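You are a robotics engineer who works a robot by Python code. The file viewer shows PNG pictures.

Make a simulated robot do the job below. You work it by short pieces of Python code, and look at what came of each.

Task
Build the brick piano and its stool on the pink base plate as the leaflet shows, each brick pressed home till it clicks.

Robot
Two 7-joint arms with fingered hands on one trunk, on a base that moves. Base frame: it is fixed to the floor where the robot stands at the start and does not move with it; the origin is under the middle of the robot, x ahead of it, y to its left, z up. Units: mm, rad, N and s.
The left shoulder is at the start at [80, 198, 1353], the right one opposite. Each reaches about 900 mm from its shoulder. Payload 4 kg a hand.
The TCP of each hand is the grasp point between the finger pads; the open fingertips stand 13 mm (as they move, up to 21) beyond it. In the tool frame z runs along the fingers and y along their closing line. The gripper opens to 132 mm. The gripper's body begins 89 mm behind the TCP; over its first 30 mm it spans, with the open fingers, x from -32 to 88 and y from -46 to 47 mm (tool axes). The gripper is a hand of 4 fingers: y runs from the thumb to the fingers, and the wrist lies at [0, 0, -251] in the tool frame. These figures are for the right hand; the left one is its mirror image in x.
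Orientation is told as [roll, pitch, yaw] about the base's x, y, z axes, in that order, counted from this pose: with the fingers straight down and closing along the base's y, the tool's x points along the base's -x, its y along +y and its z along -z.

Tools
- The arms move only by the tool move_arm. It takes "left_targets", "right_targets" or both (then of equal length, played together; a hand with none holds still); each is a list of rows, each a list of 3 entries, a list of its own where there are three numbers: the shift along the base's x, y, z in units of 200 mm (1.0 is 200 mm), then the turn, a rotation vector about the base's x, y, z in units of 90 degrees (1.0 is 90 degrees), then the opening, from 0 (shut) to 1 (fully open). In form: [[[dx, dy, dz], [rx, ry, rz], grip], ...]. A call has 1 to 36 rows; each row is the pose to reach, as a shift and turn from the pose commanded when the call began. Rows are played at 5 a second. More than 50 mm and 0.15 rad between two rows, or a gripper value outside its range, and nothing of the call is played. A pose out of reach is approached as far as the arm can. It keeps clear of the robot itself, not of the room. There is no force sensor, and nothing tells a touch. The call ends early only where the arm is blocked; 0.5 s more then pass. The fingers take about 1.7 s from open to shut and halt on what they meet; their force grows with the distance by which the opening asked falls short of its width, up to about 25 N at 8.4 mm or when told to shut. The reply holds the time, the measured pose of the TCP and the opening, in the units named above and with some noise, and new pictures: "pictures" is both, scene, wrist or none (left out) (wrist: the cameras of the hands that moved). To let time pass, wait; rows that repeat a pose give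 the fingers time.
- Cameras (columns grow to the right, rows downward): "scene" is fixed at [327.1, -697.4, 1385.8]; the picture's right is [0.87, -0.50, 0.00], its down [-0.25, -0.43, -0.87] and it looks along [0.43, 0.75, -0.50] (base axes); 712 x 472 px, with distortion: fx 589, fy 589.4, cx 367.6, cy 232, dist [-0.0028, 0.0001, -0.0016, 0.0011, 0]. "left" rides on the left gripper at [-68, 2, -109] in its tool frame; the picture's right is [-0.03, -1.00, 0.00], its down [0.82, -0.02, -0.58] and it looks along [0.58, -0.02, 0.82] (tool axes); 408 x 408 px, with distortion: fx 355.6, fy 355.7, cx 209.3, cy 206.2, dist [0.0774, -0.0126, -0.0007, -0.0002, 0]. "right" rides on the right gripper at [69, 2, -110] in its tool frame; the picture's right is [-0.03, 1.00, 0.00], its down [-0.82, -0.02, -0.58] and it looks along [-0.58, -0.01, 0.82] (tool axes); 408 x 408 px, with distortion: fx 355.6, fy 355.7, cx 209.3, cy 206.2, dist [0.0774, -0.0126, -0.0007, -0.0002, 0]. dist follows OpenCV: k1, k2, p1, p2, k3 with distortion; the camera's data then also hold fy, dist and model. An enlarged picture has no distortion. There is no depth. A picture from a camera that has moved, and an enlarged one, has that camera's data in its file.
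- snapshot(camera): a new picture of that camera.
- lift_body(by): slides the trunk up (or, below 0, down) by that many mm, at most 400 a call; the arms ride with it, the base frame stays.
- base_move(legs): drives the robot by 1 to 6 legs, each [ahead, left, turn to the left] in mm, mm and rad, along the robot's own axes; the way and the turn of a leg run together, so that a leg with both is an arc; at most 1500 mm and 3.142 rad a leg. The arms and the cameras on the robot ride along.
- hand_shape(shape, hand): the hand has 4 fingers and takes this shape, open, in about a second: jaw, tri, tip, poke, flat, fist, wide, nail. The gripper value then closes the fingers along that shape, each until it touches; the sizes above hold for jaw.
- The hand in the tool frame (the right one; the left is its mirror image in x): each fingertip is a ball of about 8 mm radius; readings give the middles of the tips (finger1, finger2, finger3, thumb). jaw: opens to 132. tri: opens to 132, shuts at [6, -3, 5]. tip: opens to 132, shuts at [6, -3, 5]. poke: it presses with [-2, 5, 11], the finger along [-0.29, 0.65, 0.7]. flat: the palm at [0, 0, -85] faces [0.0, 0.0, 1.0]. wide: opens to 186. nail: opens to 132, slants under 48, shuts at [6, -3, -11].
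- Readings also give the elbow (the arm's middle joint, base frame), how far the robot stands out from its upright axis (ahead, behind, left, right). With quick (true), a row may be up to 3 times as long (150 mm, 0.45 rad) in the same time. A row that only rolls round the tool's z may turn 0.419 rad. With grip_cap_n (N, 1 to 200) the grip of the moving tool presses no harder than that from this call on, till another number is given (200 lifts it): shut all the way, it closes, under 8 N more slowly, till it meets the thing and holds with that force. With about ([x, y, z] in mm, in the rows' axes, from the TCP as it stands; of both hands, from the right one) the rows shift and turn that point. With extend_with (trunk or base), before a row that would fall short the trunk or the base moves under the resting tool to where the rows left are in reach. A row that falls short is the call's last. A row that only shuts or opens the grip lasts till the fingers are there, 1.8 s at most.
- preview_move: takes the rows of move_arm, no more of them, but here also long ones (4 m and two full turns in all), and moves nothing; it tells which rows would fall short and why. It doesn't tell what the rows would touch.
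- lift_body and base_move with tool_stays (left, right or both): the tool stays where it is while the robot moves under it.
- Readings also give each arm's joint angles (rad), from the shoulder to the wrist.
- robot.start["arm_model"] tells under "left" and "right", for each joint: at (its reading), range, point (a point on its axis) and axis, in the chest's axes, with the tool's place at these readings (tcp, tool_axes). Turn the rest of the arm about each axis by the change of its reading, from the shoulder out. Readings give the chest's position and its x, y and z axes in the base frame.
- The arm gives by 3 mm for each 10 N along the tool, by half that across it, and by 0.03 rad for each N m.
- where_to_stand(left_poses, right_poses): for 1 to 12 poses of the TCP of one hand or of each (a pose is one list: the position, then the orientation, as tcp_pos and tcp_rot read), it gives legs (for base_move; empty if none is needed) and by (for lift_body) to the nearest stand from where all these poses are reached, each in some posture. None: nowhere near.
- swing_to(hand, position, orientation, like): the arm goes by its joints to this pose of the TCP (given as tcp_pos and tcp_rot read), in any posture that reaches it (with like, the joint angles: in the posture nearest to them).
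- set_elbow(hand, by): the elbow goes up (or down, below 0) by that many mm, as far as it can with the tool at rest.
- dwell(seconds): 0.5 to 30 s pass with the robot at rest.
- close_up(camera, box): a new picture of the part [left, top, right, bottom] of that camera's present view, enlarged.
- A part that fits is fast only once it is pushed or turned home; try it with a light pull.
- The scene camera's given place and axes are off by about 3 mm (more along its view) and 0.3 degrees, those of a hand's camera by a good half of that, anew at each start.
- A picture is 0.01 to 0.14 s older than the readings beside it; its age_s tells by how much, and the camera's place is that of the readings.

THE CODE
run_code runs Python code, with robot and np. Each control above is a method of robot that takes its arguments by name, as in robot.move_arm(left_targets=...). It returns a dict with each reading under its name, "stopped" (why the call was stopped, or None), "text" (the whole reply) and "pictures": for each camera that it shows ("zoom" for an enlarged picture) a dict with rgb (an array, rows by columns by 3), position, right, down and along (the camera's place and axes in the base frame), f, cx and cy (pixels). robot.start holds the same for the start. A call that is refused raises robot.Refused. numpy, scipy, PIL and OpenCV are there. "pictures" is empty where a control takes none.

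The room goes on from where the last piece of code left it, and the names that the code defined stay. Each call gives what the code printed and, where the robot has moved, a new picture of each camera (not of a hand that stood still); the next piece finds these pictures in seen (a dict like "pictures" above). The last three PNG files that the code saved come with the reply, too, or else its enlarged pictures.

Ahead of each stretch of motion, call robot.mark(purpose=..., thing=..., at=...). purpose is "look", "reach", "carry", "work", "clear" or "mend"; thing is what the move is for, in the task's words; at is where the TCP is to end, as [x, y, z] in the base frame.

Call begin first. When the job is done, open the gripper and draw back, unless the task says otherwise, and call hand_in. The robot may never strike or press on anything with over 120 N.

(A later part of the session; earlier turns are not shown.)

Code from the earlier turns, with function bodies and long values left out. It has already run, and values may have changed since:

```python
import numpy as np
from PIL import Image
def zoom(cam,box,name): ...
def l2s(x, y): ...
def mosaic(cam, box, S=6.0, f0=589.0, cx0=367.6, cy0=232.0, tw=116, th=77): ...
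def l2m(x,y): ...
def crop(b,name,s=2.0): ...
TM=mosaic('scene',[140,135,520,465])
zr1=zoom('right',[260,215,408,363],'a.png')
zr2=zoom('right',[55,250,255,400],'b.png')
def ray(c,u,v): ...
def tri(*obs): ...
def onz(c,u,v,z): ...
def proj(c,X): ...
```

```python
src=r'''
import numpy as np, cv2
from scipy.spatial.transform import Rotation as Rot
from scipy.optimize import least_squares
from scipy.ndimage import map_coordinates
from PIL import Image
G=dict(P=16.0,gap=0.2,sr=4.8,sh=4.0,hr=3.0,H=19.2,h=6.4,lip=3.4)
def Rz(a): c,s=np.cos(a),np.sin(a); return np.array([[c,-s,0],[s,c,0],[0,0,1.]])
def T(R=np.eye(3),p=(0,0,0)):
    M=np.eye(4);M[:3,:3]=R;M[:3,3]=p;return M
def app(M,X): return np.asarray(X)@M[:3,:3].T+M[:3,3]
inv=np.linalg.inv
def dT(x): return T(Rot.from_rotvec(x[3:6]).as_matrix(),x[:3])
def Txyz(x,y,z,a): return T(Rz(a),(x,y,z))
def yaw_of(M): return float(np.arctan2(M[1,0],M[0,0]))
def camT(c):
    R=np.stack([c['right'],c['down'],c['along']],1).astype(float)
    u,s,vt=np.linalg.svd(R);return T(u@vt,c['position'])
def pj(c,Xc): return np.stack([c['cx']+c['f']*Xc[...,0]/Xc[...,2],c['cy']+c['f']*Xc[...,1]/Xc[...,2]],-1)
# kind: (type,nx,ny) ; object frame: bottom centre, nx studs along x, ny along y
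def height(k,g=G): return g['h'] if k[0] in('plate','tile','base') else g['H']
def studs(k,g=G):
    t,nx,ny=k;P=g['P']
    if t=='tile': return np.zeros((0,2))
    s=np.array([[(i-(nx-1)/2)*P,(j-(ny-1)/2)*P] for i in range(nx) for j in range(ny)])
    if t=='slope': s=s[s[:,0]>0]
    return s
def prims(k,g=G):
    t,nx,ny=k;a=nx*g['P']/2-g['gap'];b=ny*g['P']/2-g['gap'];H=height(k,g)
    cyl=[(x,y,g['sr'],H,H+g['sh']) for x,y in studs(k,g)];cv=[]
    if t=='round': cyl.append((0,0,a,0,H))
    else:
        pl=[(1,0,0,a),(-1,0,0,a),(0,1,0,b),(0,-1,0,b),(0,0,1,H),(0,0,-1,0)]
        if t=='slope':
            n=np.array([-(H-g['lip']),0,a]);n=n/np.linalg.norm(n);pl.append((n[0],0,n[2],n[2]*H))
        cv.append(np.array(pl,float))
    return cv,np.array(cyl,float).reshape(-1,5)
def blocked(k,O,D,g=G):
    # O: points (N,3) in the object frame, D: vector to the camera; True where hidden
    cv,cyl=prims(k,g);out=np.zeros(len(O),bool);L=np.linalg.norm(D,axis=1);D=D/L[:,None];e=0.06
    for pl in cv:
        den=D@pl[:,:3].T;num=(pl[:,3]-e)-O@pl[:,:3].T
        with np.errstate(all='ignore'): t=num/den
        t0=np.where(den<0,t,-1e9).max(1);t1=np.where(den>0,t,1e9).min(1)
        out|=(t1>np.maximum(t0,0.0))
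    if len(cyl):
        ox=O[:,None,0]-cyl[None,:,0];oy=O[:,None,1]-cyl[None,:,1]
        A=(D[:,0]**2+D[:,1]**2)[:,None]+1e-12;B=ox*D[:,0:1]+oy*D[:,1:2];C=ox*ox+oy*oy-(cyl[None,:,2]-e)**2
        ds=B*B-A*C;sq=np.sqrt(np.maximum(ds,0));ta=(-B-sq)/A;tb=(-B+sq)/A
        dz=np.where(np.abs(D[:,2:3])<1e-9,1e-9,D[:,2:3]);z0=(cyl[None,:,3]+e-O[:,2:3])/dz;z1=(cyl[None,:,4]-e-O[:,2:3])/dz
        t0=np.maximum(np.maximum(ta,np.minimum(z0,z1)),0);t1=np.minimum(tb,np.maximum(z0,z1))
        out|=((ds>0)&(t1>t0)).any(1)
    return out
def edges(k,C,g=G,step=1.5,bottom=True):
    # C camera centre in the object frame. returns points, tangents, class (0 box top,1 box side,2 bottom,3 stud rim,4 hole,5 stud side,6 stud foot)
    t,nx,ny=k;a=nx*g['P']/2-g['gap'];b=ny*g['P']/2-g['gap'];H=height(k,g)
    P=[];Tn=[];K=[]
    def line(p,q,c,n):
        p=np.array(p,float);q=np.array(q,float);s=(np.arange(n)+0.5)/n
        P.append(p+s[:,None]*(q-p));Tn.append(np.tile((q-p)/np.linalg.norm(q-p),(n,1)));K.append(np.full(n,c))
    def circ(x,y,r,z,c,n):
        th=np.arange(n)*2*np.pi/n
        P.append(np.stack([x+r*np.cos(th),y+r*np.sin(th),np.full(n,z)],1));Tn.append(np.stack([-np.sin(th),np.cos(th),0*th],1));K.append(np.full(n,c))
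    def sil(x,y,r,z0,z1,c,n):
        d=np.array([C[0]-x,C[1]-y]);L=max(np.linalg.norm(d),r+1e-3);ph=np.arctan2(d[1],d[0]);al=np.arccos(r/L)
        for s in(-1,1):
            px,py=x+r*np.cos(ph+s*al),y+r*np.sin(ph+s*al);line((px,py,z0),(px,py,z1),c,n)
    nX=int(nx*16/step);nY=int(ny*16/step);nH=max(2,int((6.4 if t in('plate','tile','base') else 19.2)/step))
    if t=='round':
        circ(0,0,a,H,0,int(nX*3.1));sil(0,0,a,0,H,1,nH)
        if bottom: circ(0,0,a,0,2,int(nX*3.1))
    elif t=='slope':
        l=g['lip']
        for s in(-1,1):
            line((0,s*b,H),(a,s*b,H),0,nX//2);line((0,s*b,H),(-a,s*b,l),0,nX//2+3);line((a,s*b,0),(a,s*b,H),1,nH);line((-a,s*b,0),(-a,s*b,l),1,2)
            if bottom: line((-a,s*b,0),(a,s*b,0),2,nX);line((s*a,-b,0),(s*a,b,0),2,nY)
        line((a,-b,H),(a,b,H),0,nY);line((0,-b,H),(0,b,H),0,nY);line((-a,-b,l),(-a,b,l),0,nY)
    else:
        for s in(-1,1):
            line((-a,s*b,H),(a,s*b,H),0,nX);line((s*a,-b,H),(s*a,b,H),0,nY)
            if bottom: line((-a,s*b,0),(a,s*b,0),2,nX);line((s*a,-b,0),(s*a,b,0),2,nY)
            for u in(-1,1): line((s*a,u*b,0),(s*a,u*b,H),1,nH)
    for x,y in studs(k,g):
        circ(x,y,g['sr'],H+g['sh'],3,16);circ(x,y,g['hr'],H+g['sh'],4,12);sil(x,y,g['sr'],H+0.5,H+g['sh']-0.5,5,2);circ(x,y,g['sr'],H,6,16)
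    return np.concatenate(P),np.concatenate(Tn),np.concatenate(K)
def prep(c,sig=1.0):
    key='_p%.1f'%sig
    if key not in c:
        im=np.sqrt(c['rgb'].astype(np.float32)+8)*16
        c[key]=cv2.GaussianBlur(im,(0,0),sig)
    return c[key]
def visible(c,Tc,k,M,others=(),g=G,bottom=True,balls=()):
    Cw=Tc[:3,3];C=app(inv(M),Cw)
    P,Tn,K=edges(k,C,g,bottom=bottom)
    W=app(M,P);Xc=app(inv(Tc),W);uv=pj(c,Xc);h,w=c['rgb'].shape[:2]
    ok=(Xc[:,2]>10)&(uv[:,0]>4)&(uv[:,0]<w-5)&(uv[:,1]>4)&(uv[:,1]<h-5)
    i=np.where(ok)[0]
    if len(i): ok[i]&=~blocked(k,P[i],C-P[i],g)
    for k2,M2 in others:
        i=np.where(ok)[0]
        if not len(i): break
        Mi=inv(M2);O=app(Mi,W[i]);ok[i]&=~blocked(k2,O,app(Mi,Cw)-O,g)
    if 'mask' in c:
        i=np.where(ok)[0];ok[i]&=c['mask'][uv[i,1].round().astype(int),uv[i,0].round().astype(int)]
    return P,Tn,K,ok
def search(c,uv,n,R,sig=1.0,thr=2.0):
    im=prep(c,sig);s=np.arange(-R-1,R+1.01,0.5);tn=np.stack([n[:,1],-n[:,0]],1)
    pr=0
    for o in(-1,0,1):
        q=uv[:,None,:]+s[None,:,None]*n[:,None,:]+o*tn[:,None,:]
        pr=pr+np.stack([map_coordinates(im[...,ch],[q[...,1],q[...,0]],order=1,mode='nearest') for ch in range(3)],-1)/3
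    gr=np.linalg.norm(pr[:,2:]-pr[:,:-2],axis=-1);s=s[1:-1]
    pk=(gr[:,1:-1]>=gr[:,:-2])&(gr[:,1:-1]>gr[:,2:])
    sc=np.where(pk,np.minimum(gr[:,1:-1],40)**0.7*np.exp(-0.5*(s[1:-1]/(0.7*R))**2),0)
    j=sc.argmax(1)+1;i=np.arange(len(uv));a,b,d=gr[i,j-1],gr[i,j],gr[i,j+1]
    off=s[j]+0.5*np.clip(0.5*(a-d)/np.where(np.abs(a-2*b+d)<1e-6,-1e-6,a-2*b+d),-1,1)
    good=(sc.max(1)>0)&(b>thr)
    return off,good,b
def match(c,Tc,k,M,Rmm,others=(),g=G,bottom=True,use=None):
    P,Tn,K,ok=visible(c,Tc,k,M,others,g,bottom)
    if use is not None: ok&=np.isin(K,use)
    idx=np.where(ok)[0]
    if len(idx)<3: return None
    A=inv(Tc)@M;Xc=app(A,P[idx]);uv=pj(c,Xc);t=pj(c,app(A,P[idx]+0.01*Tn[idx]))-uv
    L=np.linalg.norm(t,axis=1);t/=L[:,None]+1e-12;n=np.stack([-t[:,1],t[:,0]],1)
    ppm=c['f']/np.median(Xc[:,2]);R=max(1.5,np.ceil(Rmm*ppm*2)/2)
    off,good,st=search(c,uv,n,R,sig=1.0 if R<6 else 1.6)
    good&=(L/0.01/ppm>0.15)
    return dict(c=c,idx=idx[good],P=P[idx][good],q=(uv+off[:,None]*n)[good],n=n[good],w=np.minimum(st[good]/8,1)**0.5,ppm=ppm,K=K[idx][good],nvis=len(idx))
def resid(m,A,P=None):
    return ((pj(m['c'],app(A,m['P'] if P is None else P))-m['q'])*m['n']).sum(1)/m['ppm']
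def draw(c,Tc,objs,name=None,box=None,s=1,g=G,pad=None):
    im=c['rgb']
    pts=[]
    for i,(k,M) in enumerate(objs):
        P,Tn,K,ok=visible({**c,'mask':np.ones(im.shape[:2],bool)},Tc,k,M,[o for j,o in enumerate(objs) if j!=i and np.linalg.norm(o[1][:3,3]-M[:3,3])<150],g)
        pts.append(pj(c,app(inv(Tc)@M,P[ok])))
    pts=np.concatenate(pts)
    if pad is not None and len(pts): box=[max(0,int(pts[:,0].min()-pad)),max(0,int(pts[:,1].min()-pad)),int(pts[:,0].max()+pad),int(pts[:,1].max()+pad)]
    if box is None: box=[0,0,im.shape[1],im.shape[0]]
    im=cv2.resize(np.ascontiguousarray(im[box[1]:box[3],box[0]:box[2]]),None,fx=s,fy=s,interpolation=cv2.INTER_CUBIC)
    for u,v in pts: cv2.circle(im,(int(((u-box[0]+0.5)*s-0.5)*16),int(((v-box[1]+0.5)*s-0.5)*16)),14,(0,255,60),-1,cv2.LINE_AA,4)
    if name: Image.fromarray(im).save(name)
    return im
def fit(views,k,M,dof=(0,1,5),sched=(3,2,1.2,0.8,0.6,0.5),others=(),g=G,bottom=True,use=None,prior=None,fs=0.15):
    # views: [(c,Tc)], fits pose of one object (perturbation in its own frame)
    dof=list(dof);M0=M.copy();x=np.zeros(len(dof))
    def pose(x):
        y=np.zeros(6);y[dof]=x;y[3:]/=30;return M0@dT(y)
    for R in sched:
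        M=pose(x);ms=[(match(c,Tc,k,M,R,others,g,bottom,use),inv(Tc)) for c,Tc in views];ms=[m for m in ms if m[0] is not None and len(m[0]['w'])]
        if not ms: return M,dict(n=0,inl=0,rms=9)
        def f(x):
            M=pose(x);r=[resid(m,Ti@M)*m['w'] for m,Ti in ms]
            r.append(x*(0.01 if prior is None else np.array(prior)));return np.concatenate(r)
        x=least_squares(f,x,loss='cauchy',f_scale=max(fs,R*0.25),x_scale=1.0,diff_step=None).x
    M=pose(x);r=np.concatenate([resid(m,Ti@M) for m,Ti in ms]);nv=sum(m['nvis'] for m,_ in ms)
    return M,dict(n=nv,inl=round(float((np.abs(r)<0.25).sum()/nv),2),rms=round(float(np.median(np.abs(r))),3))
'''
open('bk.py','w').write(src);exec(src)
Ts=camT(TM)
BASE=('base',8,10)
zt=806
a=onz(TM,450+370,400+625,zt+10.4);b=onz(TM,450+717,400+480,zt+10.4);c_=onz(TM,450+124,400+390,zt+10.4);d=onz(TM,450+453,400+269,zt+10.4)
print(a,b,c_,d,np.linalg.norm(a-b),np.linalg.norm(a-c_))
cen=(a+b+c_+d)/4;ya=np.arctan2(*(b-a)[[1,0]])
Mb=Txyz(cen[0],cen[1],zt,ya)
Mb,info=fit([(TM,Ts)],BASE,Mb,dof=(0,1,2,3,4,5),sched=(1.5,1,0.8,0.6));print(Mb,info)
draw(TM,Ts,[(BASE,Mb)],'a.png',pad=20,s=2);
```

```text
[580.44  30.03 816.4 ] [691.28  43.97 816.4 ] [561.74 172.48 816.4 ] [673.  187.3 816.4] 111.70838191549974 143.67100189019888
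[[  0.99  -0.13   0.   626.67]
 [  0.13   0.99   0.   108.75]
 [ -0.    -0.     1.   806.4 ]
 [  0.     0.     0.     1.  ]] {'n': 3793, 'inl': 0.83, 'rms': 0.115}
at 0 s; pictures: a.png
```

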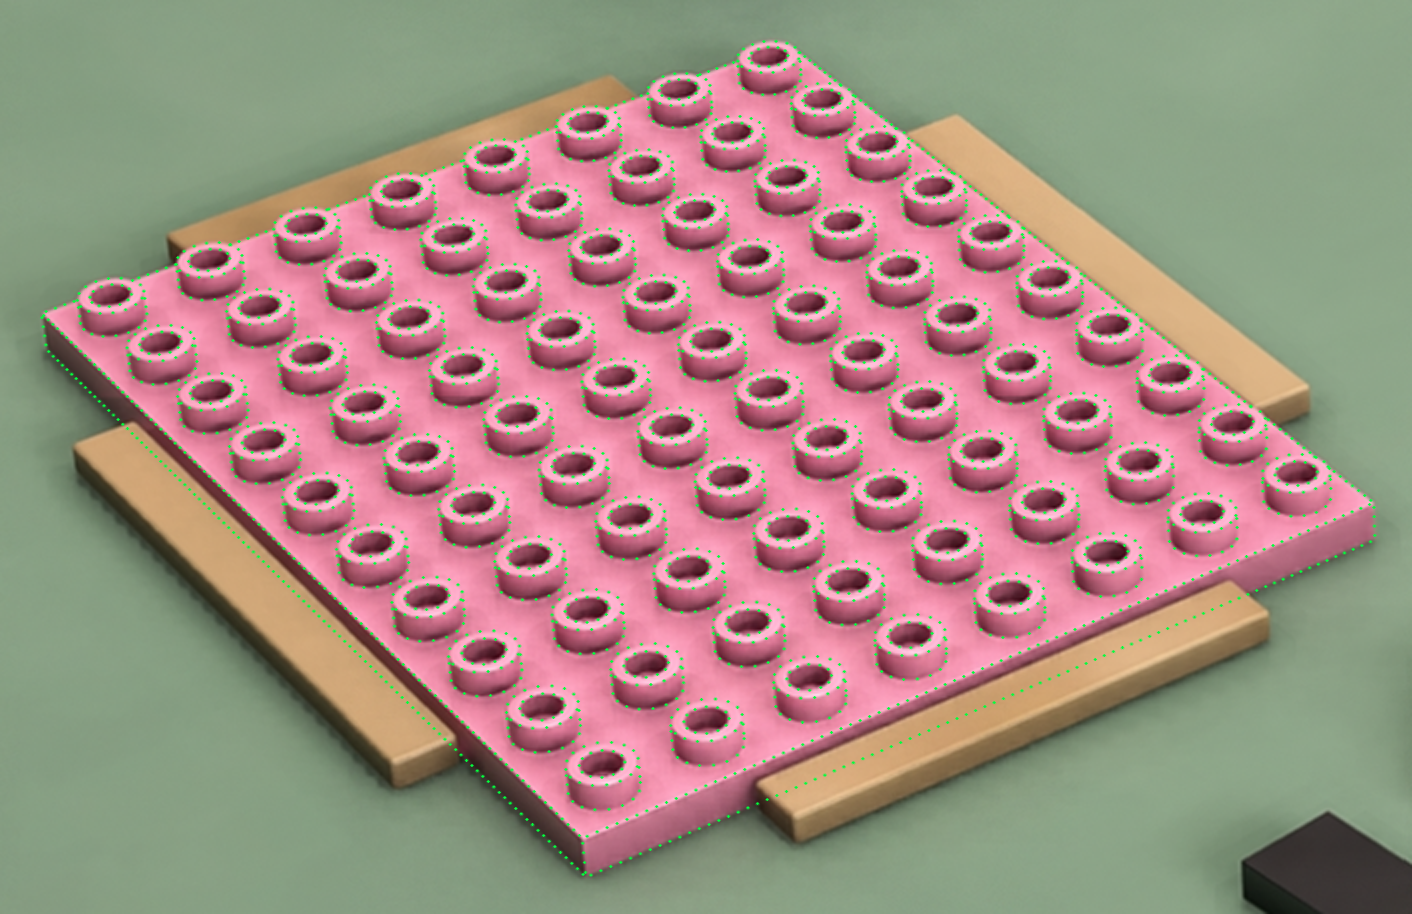

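```python
def init(k,p,q,z=806.4):
    # p,q: pixels (TM) of first stud (min x,min y) and last (max x,max y); for tiles: corners
    S=studs(k) if k[0]!='tile' else np.array([[-k[1]*8,-k[2]*8],[k[1]*8,k[2]*8]])
    zz=z+height(k)+(G['sh'] if k[0]!='tile' else 0)
    A=onz(TM,*p,zz);B=onz(TM,*q,zz)
    if len(S)==1: return Txyz(A[0],A[1],z,0)
    d=S[-1]-S[0];a=np.arctan2(B[1]-A[1],B[0]-A[0])-np.arctan2(d[1],d[0])
    c=(A+B)/2-Rz(a)@np.r_[(S[0]+S[-1])/2,0]
    return Txyz(c[0],c[1],z,a)
B24=('brick',2,4);B22=('brick',2,2);P24=('plate',2,4);P44=('plate',4,4);R1=('round',1,1);R2=('round',2,2);T2=('tile',1,2);T3=('tile',1,3);SL=('slope',2,4)
oc=np.array([1050,880]);ob=np.array([450,400])
raw={
'b24a':(B24,oc+(609,852),oc+(496,682)),
'b24b':(B24,oc+(945,789),oc+(771,647)),
'b24c':(B24,(897,287),(873,235)),
'tealp':(P24,oc+(671,579),oc+(678,429)),
'wpa':(P24,oc+(404,114),oc+(221,90)),
'wpb':(P24,oc+(917,226),oc+(718,212)),
'p44a':(P44,ob+(1156,469),ob+(1370,420)),
'p44b':(P44,(386,348),(567,309)),
'tealr':(R2,ob+(1242,139),ob+(1223,106)),
'lega':(R1,ob+(725,57),ob+(725,57)),
'legb':(R1,(791,347),(791,347)),
'canda':(R1,oc+(450,291),oc+(450,291)),
'candb':(R1,(364,669),(364,669)),
'b22a':(B22,(866,552),(891,519)),
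'b22b':(B22,(1006,227),(1031,204)),
'pinka':(B22,ob+(959,182),ob+(948,147)),
'pinkb':(B22,(216,391),(233,362)),
'slope':(SL,(307,213),(190,246)),
't2':(T2,ob+(771,725),ob+(733,647)),
't3':(T3,(938,120),(834,150)),
}
obj={n:[k,init(k,p,q)] for n,(k,p,q) in raw.items()}
obj['base']=[BASE,Txyz(*Mb[:3,3],yaw_of(Mb))]
for n,(k,M) in obj.items():
    M,info=fit([(TM,Ts)],k,M,dof=(0,1,5) if k!=R1 else (0,1),sched=(2,1.5,1,0.8,0.6));obj[n][1]=M
    print(n,M[:3,3],round(np.degrees(yaw_of(M)),1),info)
draw(TM,Ts,[tuple(o) for o in obj.values()],'a.png',box=[100,50,1400,800])
draw(TM,Ts,[tuple(o) for o in obj.values()],'b.png',box=[1050,450,2200,1900]);
```

```text
b24a [ 633.87 -265.12  806.4 ] 12.6 {'n': 553, 'inl': 0.84, 'rms': 0.082}
b24b [ 696.82 -286.42  806.4 ] 26.6 {'n': 539, 'inl': 0.87, 'rms': 0.098}
b24c [778.65 444.47 806.4 ] 5.5 {'n': 520, 'inl': 0.67, 'rms': 0.178}
tealp [ 709.76 -202.61  806.4 ] -18.4 {'n': 521, 'inl': 0.29, 'rms': 0.224}
wpa [714.81 -25.69 806.4 ] 66.8 {'n': 508, 'inl': 0.84, 'rms': 0.132}
wpb [ 802.09 -134.88  806.4 ] 72.7 {'n': 510, 'inl': 0.82, 'rms': 0.115}
p44a [835.39 -18.69 806.4 ] -53.6 {'n': 897, 'inl': 0.79, 'rms': 0.155}
p44b [634.33 490.66 806.4 ] -45.6 {'n': 870, 'inl': 0.67, 'rms': 0.162}
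tealr [922.1  124.54 806.4 ] 25.7 {'n': 265, 'inl': 0.63, 'rms': 0.197}
lega [799.74 248.22 806.4 ] 0.0 {'n': 107, 'inl': 0.53, 'rms': 0.234}
legb [719.67 392.58 806.4 ] 0.0 {'n': 105, 'inl': 0.5, 'rms': 0.236}
canda [ 696.1  -125.12  806.4 ] 0.0 {'n': 105, 'inl': 0.66, 'rms': 0.185}
candb [523.18 249.09 806.4 ] 0.0 {'n': 106, 'inl': 0.51, 'rms': 0.247}
b22a [691.66 247.84 806.4 ] 2.2 {'n': 314, 'inl': 0.7, 'rms': 0.133}
b22b [840.18 457.27 806.4 ] -5.3 {'n': 307, 'inl': 0.64, 'rms': 0.175}
pinka [829.12 146.19 806.4 ] 22.6 {'n': 306, 'inl': 0.92, 'rms': 0.127}
pinkb [538.13 470.88 806.4 ] 16.0 {'n': 305, 'inl': 0.76, 'rms': 0.135}
slope [580.4  585.45 806.4 ] 100.6 {'n': 388, 'inl': 0.65, 'rms': 0.16}
t2 [658.6  -38.98 806.4 ] 14.7 {'n': 105, 'inl': 0.67, 'rms': 0.08}
t3 [843.78 597.02 806.4 ] 112.6 {'n': 138, 'inl': 0.52, 'rms': 0.227}
base [626.72 108.82 806.4 ] 7.4 {'n': 3794, 'inl': 0.74, 'rms': 0.144}
at 0 s; pictures: a.png, b.png
```

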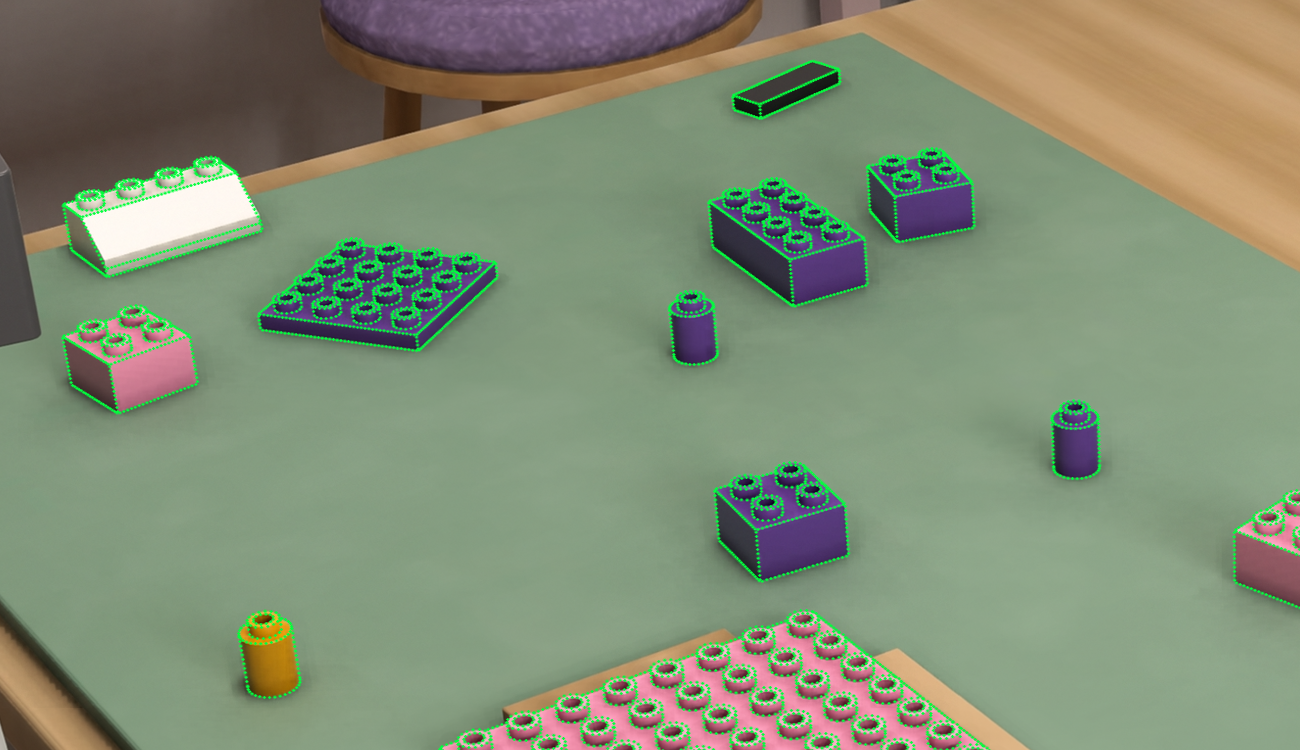

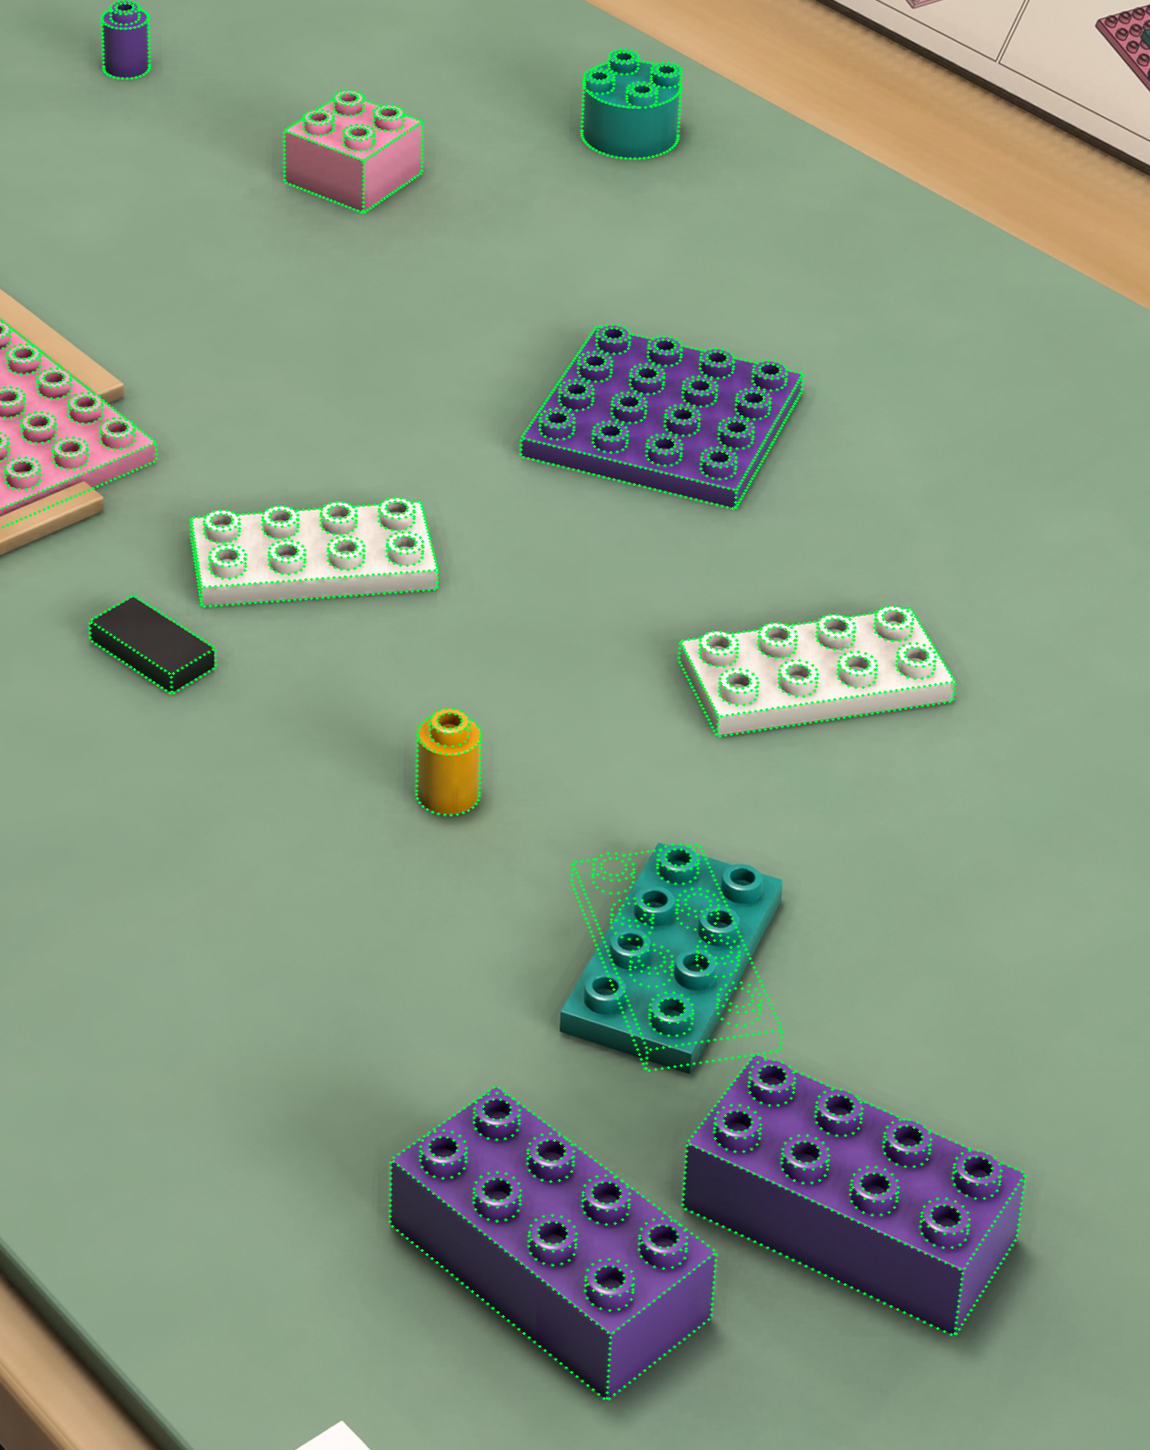

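```python
obj['tealp'][1]=fit([(TM,Ts)],P24,init(P24,oc+(604,558),oc+(742,448)),sched=(2,1.5,1,0.8,0.6))[0]
gk=['gap','sr','sh','hr','H','h','lip']
import scipy.sparse as sp
names=list(obj)
def shape_ba(iters=4):
    global Ts
    for it in range(iters):
        ms={n:match(TM,Ts,obj[n][0],obj[n][1],0.8 if it<2 else 0.6,g=G,bottom=n!='base') for n in names}
        # linear shape derivative
        dP={}
        for n in names:
            k,M=obj[n];C=app(inv(M),Ts[:3,3]);P0=edges(k,C,G)[0] if n!='base' else edges(k,C,G,bottom=False)[0]
            dP[n]=np.stack([(edges(k,C,{**G,q:G[q]+0.01},bottom=n!='base')[0]-P0)[ms[n]['idx']]/0.01 for q in gk],-1)
        piv=T(p=(720,130,806))
        def f(x):
            Tc=piv@dT([0,0,x[0],x[1]/300,x[2]/300,0])@inv(piv)@Ts;Ti=inv(Tc);r=[]
            for i,n in enumerate(names):
                y=x[10+3*i:13+3*i];M=obj[n][1]@dT([y[0],y[1],0,0,0,y[2]/30]);m=ms[n]
                r.append(resid(m,Ti@M,m['P']+dP[n]@x[3:10])*m['w'])
            r.append(x*0.01);return np.concatenate(r)
        x=least_squares(f,np.zeros(10+3*len(names)),loss='cauchy',f_scale=0.15).x
        Ts=piv@dT([0,0,x[0],x[1]/300,x[2]/300,0])@inv(piv)@Ts
        for q,v in zip(gk,x[3:10]): G[q]+=v
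        for i,n in enumerate(names):
            y=x[10+3*i:13+3*i];obj[n][1]=obj[n][1]@dT([y[0],y[1],0,0,0,y[2]/30 if obj[n][0]!=R1 else 0])
        print(x[:3],{q:round(G[q],2) for q in G})
G['lip']=5.5
import time;t0=time.time()
shape_ba(5);print(time.time()-t0)
print(Ts[:3,3]-camT(TM)[:3,3],np.degrees(Rot.from_matrix(Ts[:3,:3]@camT(TM)[:3,:3].T).as_rotvec()))
draw(TM,Ts,[tuple(obj['slope'])],'a.png',pad=20,s=4)
draw(TM,Ts,[tuple(obj['b24a'])],'b.png',pad=20,s=3);
```

```text
[-0.44  1.1  -0.57] {'P': 16.0, 'gap': np.float64(0.26), 'sr': np.float64(4.61), 'sh': np.float64(4.18), 'hr': np.float64(2.81), 'H': np.float64(18.88), 'h': np.float64(6.03), 'lip': np.float64(6.47)}
[-0.01  0.01 -0.02] {'P': 16.0, 'gap': np.float64(0.26), 'sr': np.float64(4.6), 'sh': np.float64(4.18), 'hr': np.float64(2.81), 'H': np.float64(18.88), 'h': np.float64(6.03), 'lip': np.float64(6.49)}
[ 0.02 -0.01  0.  ] {'P': 16.0, 'gap': np.float64(0.26), 'sr': np.float64(4.61), 'sh': np.float64(4.18), 'hr': np.float64(2.81), 'H': np.float64(18.88), 'h': np.float64(6.03), 'lip': np.float64(6.5)}
[ 0.  0. -0.] {'P': 16.0, 'gap': np.float64(0.26), 'sr': np.float64(4.61), 'sh': np.float64(4.18), 'hr': np.float64(2.81), 'H': np.float64(18.88), 'h': np.float64(6.03), 'lip': np.float64(6.5)}
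[-0.  0.  0.] {'P': 16.0, 'gap': np.float64(0.26), 'sr': np.float64(4.61), 'sh': np.float64(4.18), 'hr': np.float64(2.81), 'H': np.float64(18.88), 'h': np.float64(6.03), 'lip': np.float64(6.5)}
29.92111110687256
[-1.13 -2.13 -4.25] [ 0.21 -0.11  0.  ]
at 0 s; pictures: a.png, b.png
```

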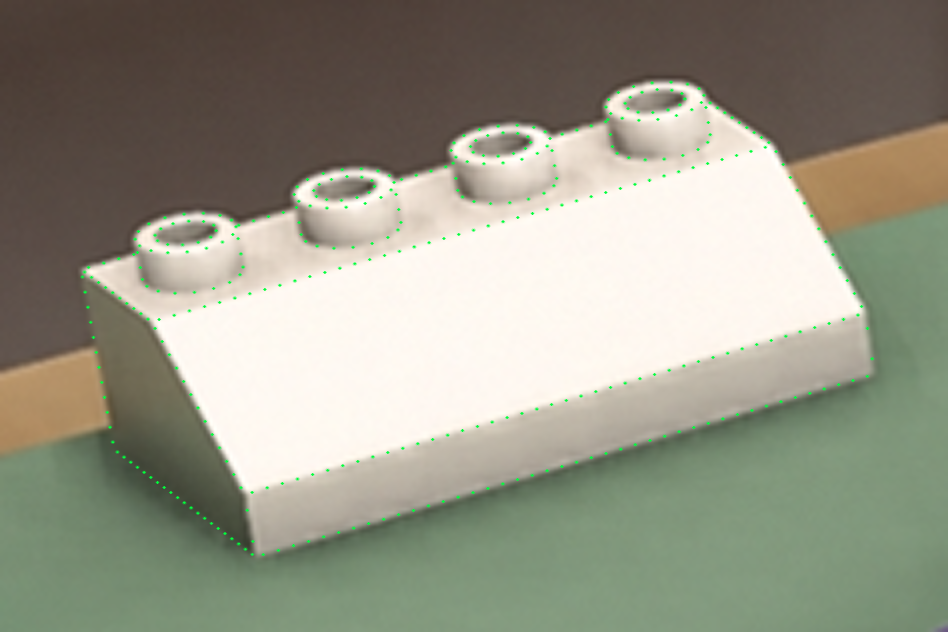

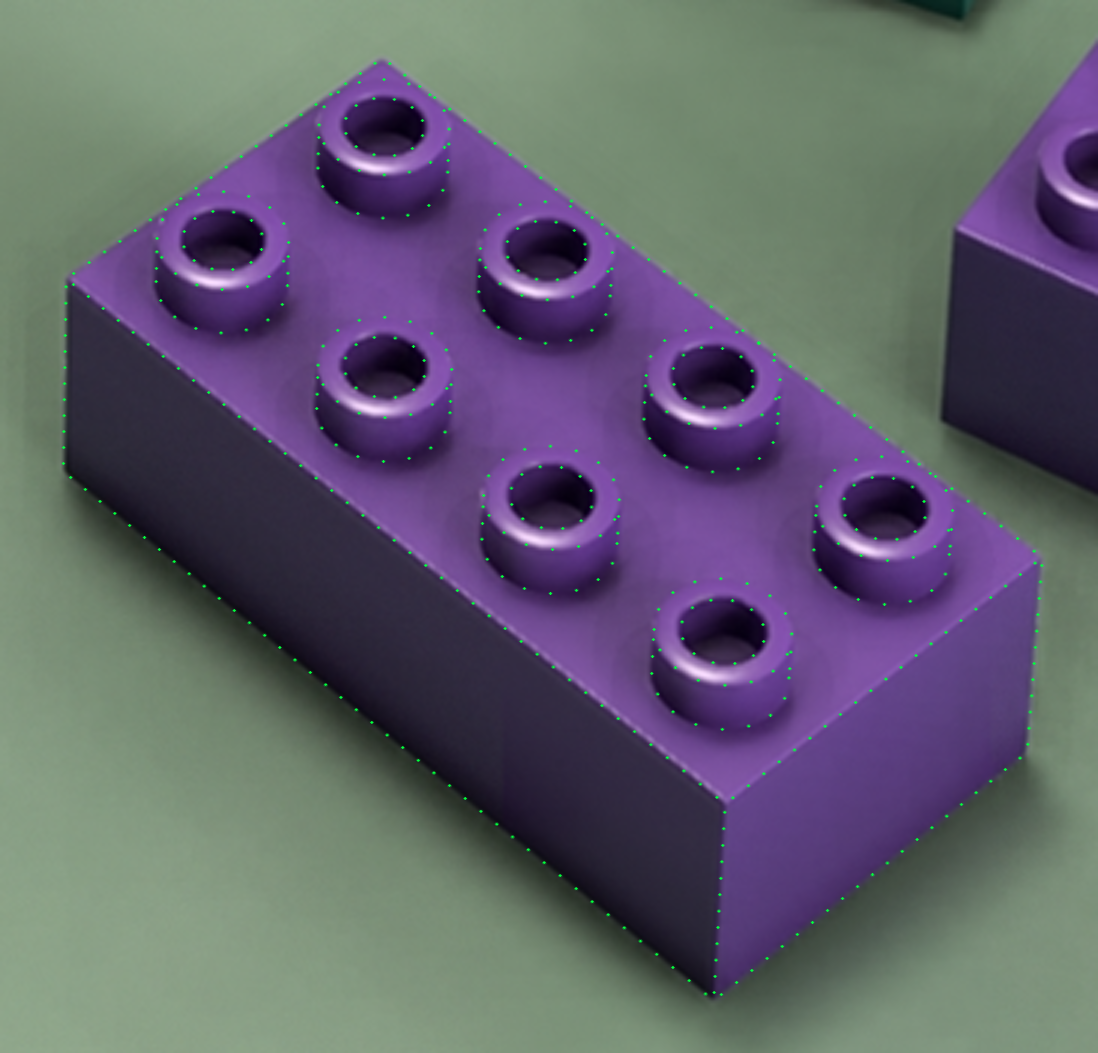

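```python
G.update(gap=0.22,sr=4.65,sh=4.15,hr=2.8,H=19.0,h=6.2,lip=6.5)
def fitcam(views,objs,Tc,sched=(4,3,2,1.2,0.8,0.6),piv=None,prior=0.02,others=(),usebottom=True):
    # views: pictures of one camera pose; finds the camera's pose in the frame of objs
    if piv is None: piv=np.mean([M[:3,3] for k,M in objs],0)
    Pv=T(p=piv);T0=Tc.copy();x=np.zeros(6)
    pose=lambda x:Pv@dT(np.r_[x[:3],x[3:]/100])@inv(Pv)@T0
    for R in sched:
        Tc=pose(x);ms=[]
        for c in views:
            for i,(k,M) in enumerate(objs):
                oth=[o for j,o in enumerate(objs) if j!=i and o[0][0]!='base' and np.linalg.norm(o[1][:3,3]-M[:3,3])<160]+list(others)
                m=match(c,Tc,k,M,R,oth,G,bottom=(k[0]!='base') and usebottom)
                if m is not None and len(m['w']): ms.append((m,M))
        def f(x):
            Ti=inv(pose(x));return np.concatenate([resid(m,Ti@M)*m['w'] for m,M in ms]+[x*prior])
        x=least_squares(f,x,loss='cauchy',f_scale=max(0.15,R*0.25)).x
    Tc=pose(x);r=np.concatenate([resid(m,inv(Tc)@M) for m,M in ms]);nv=sum(m['nvis'] for m,_ in ms)
    return Tc,dict(n=nv,inl=round(float((np.abs(r)<0.25).sum()/nv),2),rms=round(float(np.median(np.abs(r))),3))
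zz=[robot.close_up(camera='right',box=b)['pictures']['zoom'] for b in ([60,260,160,360],[130,285,240,395],[250,280,360,390],[310,230,408,328])]
Tn_=camT(zr1)
# start guess from clicked points
pts=[(zr1,(263,105),'base',(-56,-72,10.4)),(zr1,(248,276),'base',(56,-72,10.4)),(zr2,(335,234),'canda',(0,0,23.2)),(zr2,(54,170),'b24a',(-8,-24,23.2)),(zr2,(129,157),'b24a',(-8,24,23.2))]
def f(x): return np.concatenate([pj(c,app(inv(Tn_),app(obj[n][1],p)+x))-uv for c,uv,n,p in pts])
x=least_squares(f,np.zeros(3)).x;print(x,f(x))
Tc0=T(p=-x)@Tn_
oo=[tuple(obj[n]) for n in('base','b24a','b24b','tealp','canda','wpa','wpb','p44a','t2')]
Tc1,info=fitcam(zz,oo,Tc0,sched=(2,1.5,1,0.8,0.6));print(info)
D=Tn_@inv(Tc1)
print('rot',np.degrees(Rot.from_matrix(D[:3,:3]).as_rotvec()))
for n in('base','b24a','p44a'): print(n,obj[n][1][:3,3],app(D,obj[n][1][:3,3]))
Image.fromarray(np.hstack([draw(c,Tc1,oo,s=1) for c in zz])).save('a.png')
```

```text
[3.06 5.72 4.59] [ 1.79  0.75 -1.85  0.99 -0.58 -0.88 -0.4  -0.58  0.65 -0.89]
{'n': 5825, 'inl': 0.86, 'rms': 0.075}
rot [ 0.19 -0.21  0.22]
base [626.45 108.06 806.4 ] [629.14 113.59 812.51]
b24a [ 632.8  -266.64  806.4 ] [ 636.94 -261.08  811.29]
p44a [834.82 -19.4  806.4 ] [838.   -13.06 812.86]
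at 0 s; pictures: a.png
```

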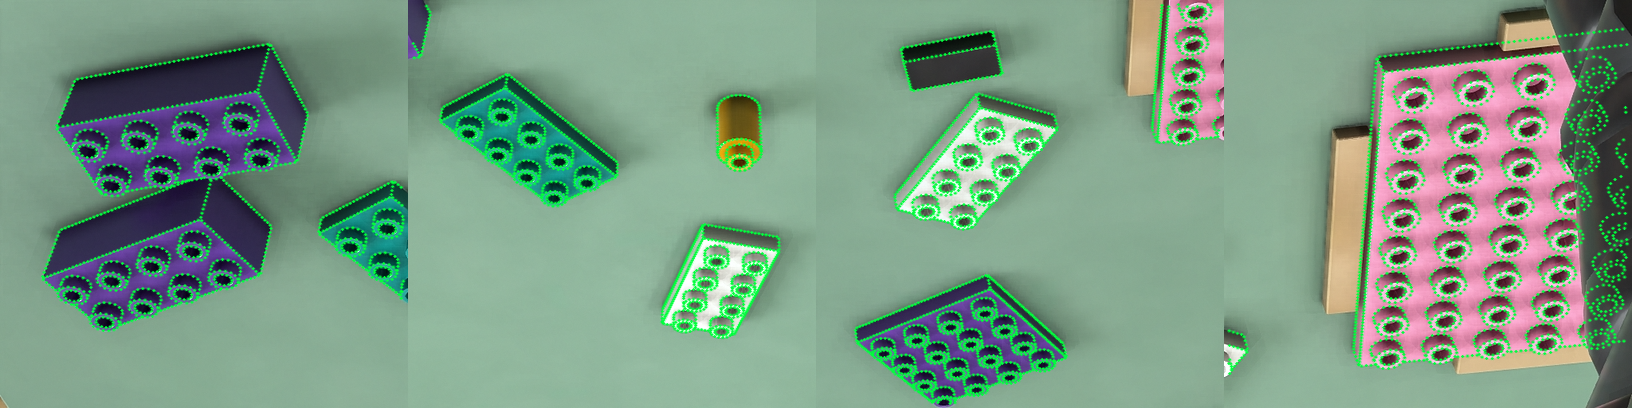

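```python
# move the table frame onto the robot's frame (mean of both cameras)
Sft=T(p=(2.3,4.6,5.0))
Ts=Sft@Ts
for n in obj: obj[n][1]=Sft@obj[n][1]
ZT=obj['base'][1][2,3]
TMc=dict(TM,position=Ts[:3,3],right=Ts[:3,0],down=Ts[:3,1],along=Ts[:3,2])
print('ZT',ZT)
for p in [(60,640),(370,1000),(1050+0,880+870),(1050+200,880+1100)]: print('table edge',onz(TMc,*p,ZT-3))
for n in obj: print(n,obj[n][1][:3,3],round(np.degrees(yaw_of(obj[n][1])),1))
def P6(n,yaw,dz=12): 
    p=obj[n][1][:3,3];return [float(p[0]),float(p[1]),float(ZT+dz),0,0,float(np.radians(yaw))]
rp=[P6('b24a',102),P6('b24b',116),P6('tealr',115),P6('tealr',115,70),P6('p44a',126),P6('base',97,20),P6('base',97,150),P6('wpb',162)]
lp=[P6('t3',-157),P6('t3',-157,70),P6('b22b',-95),P6('pinkb',-74),P6('slope',-170),P6('candb',-90),P6('base',-83,20),P6('base',-83,150)]
r=robot.where_to_stand(left_poses=lp,right_poses=rp);print(r['text'])
r=robot.where_to_stand(right_poses=rp);print(r['text'])
r=robot.where_to_stand(left_poses=lp);print(r['text'])
```

```text
ZT 811.4028420860152
table edge [455.37 364.62 808.4 ]
table edge [485.66 122.47 808.4 ]
table edge [ 532.88 -209.15  808.4 ]
table edge [ 541.74 -280.73  808.4 ]
b24a [ 635.1  -262.04  811.4 ] 12.5
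b24b [ 697.84 -283.24  811.4 ] 26.5
b24c [781.69 451.01 811.4 ] 5.6
tealp [ 711.01 -199.42  811.4 ] -55.3
wpa [716.55 -22.07 811.4 ] 66.8
wpb [ 803.51 -131.31  811.4 ] 72.6
p44a [837.12 -14.8  811.4 ] -53.6
p44b [637.1  497.15 811.4 ] -45.6
tealr [924.39 129.22 811.4 ] 25.7
lega [802.23 253.4  811.4 ] 0.0
legb [722.26 398.34 811.4 ] 0.0
canda [ 697.44 -121.89  811.4 ] 0.0
candb [525.2  253.15 811.4 ] 0.0
b22a [693.93 252.48 811.4 ] 2.3
b22b [843.39 464.06 811.4 ] -5.2
pinka [831.38 150.71 811.4 ] 22.5
pinkb [540.61 476.81 811.4 ] 16.0
slope [583.1  592.67 811.4 ] 100.4
t2 [660.22 -35.47 811.4 ] 14.7
t3 [847.5  605.65 811.4 ] 112.8
base [628.75 112.66 811.4 ] 7.4
legs: None
by: None
legs: [[300.0, -150.0, 0.0], [0.0, 0.0, 1.047]]
by: 0.0
legs: [[225.0, 225.0, 0.0], [0.0, 0.0, -0.524]]
by: 0.0
at 0 s; pictures: scene
```

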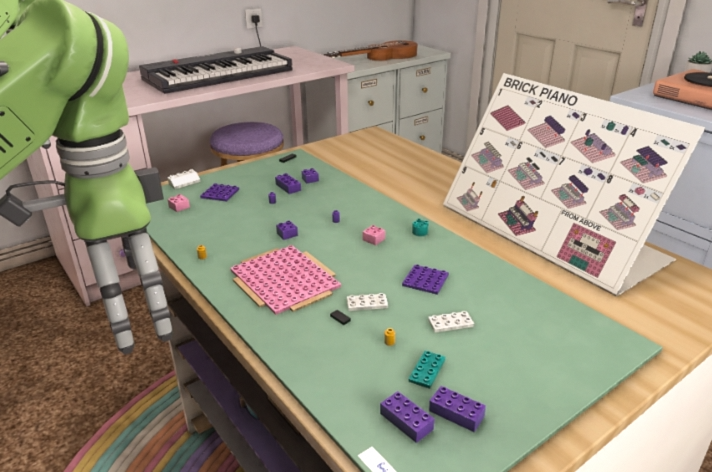

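```python
AM=robot.start['arm_model']
def fk(h,q,full=False):
    m=AM[h];M=np.eye(4);pts=[]
    for i in range(7):
        p=np.array(m['point'][i]);a=np.array(m['axis'][i]);a=a/np.linalg.norm(a)
        pts.append(app(M,p))
        R=Rot.from_rotvec(a*(q[i]-m['at'][i])).as_matrix();M=M@T(R,p-R@p)
    u,s,vt=np.linalg.svd(np.array(m['tool_axes']).T)
    M=M@T(u@vt,m['tcp'])
    return (M,np.array(pts)) if full else M
R0=np.diag([-1.,1,-1])
def toolT(pos,rot): return T(Rot.from_euler('xyz',rot).as_matrix()@R0,pos)
def chestT(r):
    u,s,vt=np.linalg.svd(np.array(r['chest axes']).T);return T(u@vt,r['chest position'])
C0=chestT(robot.start)
for h in('left','right'):
    print((C0@fk(h,robot.start[h+'_joint angles']))[:3].round(3),robot.start[h+'_tcp_pos'])
    print((inv(C0)@toolT(robot.start[h+'_tcp_pos'],robot.start[h+'_tcp_rot']))[:3,3], AM[h]['tcp'])
def ik(h,Mt,C,q0=None):
    m=AM[h];lo,hi=np.array(m['range']).T;q0=np.clip(m['at'] if q0 is None else q0,lo+1e-3,hi-1e-3)
    Mc=inv(C)@Mt
    def f(q):
        M=fk(h,q);return np.r_[M[:3,3]-Mc[:3,3],200*Rot.from_matrix(M[:3,:3]@Mc[:3,:3].T).as_rotvec(),0.05*(q-q0)]
    s=least_squares(f,q0,bounds=(lo,hi));return s.x,float(np.linalg.norm(s.fun[:6]))
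# horizontal reach from the shoulder for some trunk heights
for dz in(0,-50,-100,-150,-200):
  out=[]
  for z in(820,900,980):
    q=None;best=None
    for x in range(500,900,10):
        q,e=ik('right',toolT([x,-198,z],[0,0,1.57]),T(p=(0,0,dz))@C0,q)
        if e<1: best=x
    out.append(best-80 if best else None)
  print(dz,out)
zl=zoom('left',[270,20,408,230],'a.png');zs=zoom('scene',[140,250,400,472],'b.png');zr=zoom('right',[40,30,408,260],'c.png')
```

```text
[[  -1.      0.     -0.01  360.22]
 [   0.      1.      0.    491.43]
 [   0.01    0.     -1.   1010.45]] [343.8, 492.7, 1017.7]
[ 361.14  491.67 -343.65] [377.2, 490.2, -351.6]
[[  -1.      0.     -0.01  380.75]
 [   0.      1.      0.   -126.86]
 [   0.01    0.     -1.   1008.07]] [363.7, -125.8, 1015.7]
[ 381.   -126.83 -346.47] [397.8, -128.0, -354.9]
0 [580, 610, 630]
-50 [600, 620, 640]
-100 [620, 630, 640]
-150 [630, 640, 640]
-200 [640, 640, 640]
a.png 1.98 times; it has an f, cx and cy of its own (408, 408, 3)
b.png 2.13 times; it has an f, cx and cy of its own (475, 712, 3)
c.png 1.13 times; it has an f, cx and cy of its own (408, 408, 3)
at 0 s; pictures: a.png, b.png, c.png
```

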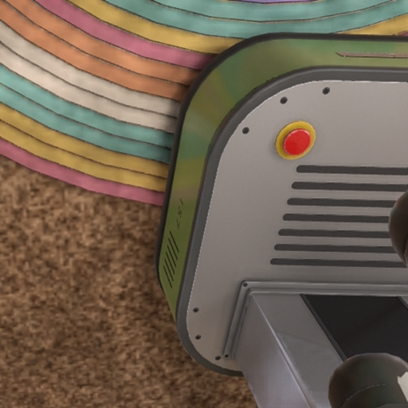

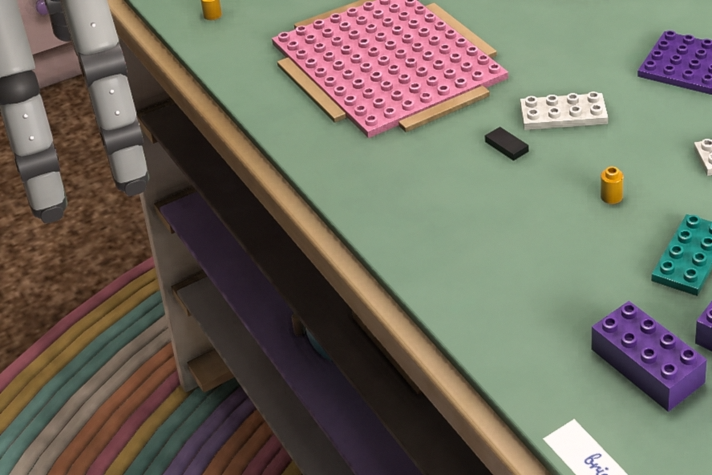

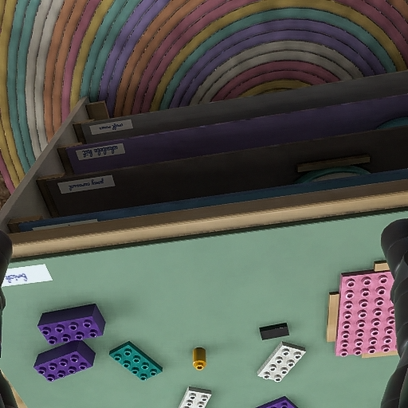

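```python
for z in(0,50,100,200,300): print(z,onz(zl,330,34,z),onz(zl,157,260,z),onz(zl,215,372,z),onz(zl,330,68,z))
print('side panel foot',onz(zr,85,97,0),onz(zr,105,101,0))
print('far panel foot',onz(zs,181,388,0))
for z in(100,150,200,250): print(z,onz(zr,76,127,z),onz(zr,400,72,z),onz(zs,174,287,z))
for nm,rp,lp in[('near',[P6('b24a',102),P6('b24b',116),P6('base',97,20),P6('base',97,150),P6('p44a',126),P6('wpb',162)],[P6('b22b',-95),P6('pinkb',-74),P6('slope',-170),P6('base',-83,20),P6('base',-83,150)]),
   ('teal',[P6('tealr',115),P6('base',97,20),P6('base',97,150)],[P6('t3',-157),P6('base',-83,20)])]:
    r=robot.where_to_stand(left_poses=lp,right_poses=rp);print(nm,r['text'])
```

```text
0 [219.09   6.57   0.  ] [-156.15  205.44    0.  ] [-398.56   53.69    0.  ] [172.02  -7.28   0.  ]
50 [227.67  28.15  50.  ] [-130.91  218.19   50.  ] [-362.56   73.18   50.  ] [182.69  14.91  50.  ]
100 [236.25  49.73 100.  ] [-105.67  230.94  100.  ] [-326.55   92.67  100.  ] [193.36  37.1  100.  ]
200 [253.42  92.88 200.  ] [-55.18 256.44 200.  ] [-254.54  131.64  200.  ] [214.71  81.49 200.  ]
300 [270.58 136.04 300.  ] [ -4.7  281.93 300.  ] [-182.54  170.61  300.  ] [236.05 125.88 300.  ]
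side panel foot [ 634.9  -418.02    0.  ] [ 647.3  -364.18    0.  ]
far panel foot [475.82 628.23   0.  ]
100 [ 682.56 -429.26  100.  ] [563.44 386.94 100.  ] [505.55 718.22 100.  ]
150 [ 663.76 -414.38  150.  ] [550.45 361.98 150.  ] [498.61 663.17 150.  ]
200 [ 644.95 -399.49  200.  ] [537.45 337.03 200.  ] [491.67 608.12 200.  ]
250 [ 626.14 -384.61  250.  ] [524.46 312.08 250.  ] [484.73 553.08 250.  ]
near legs: None
by: None
teal legs: None
by: None
at 0 s; pictures: scene
```

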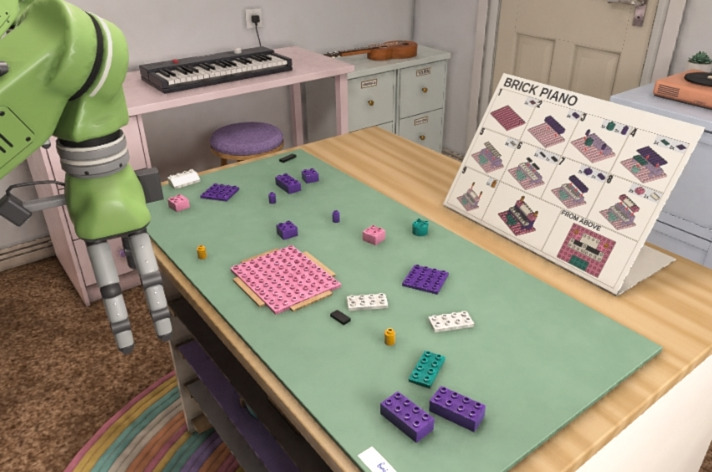

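```python
Cm=C0@T(Rot.from_rotvec([0,0,0]).as_matrix())
# correct the model so that it gives the measured start pose
Ccorr={h:toolT(robot.start[h+'_tcp_pos'],robot.start[h+'_tcp_rot'])@inv(fk(h,robot.start[h+'_joint angles'])) for h in('left','right')}
print(Ccorr['right'].round(3))
def pz(n,yaw,dz,off=(0,0)): 
    p=app(obj[n][1],[off[0],off[1],0]);return toolT([p[0],p[1],ZT+dz],[0,0,np.radians(yaw)])
need={'right':[('b24a',102,15),('b24b',116,15),('tealr',26,15),('tealr',26,70),('p44a',126,70),('wpb',162,15),('pinka',112,70),('t2',105,15),('base',97,20),('base',97,150)],
'left':[('t3',-157,15),('t3',-157,70),('b22b',-95,70),('pinkb',-74,15),('pinkb',-74,110),('slope',-170,100),('candb',-173,15),('candb',-173,140),('base',-83,20),('base',-83,150)]}
for (bx,by) in[(215,170),(205,170)]:
  for dz in(-60,-100,-140):
    s=''
    for h in need:
        C=Txyz(bx,by,dz,0.13)@Ccorr[h]
        for n,yw,z in need[h]:
            q,e=ik(h,pz(n,yw,z),C)
            if e>1: s+=f' {h[0]}:{n}@{z}:{e:.0f}'
    print(bx,by,dz,s)
for h,ps in(('right',[P6('tealr',26),P6('b24b',116),P6('base',97,150)]),('left',[P6('t3',-157),P6('candb',-173,100),P6('base',-83,150)])):
    print(robot.where_to_stand(**{h+'_poses':ps})['text'])
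```

```text
[[   1.     -0.     -0.03  -45.59]
 [   0.      1.      0.      1.94]
 [   0.03   -0.      1.   1356.94]
 [   0.      0.      0.      1.  ]]
215 170 -60  r:tealr@15:22 r:tealr@70:11 l:t3@15:21 l:t3@70:11 l:candb@15:395 l:candb@140:401
215 170 -100  r:tealr@15:14 r:tealr@70:6 r:base@150:21 l:t3@15:14 l:t3@70:6 l:pinkb@110:3 l:candb@15:394 l:candb@140:442
215 170 -140  r:tealr@15:7 r:tealr@70:1 r:base@150:44 l:t3@15:7 l:t3@70:2 l:pinkb@110:26 l:candb@15:395 l:candb@140:455
205 170 -60  r:tealr@15:28 r:tealr@70:17 l:t3@15:27 l:t3@70:17 l:candb@15:398 l:candb@140:403
205 170 -100  r:tealr@15:20 r:tealr@70:12 r:base@150:19 l:t3@15:19 l:t3@70:11 l:pinkb@110:2 l:candb@15:397 l:candb@140:442
205 170 -140  r:tealr@15:13 r:tealr@70:8 r:base@150:42 l:t3@15:13 l:t3@70:7 l:pinkb@110:26 l:candb@15:398 l:candb@140:456
legs: [[300.0, -150.0, 0.0], [0.0, 0.0, 1.047]]
by: 0.0
legs: [[225.0, 375.0, 0.0], [0.0, 0.0, -0.524]]
by: -100.0
at 0 s; pictures: scene
```

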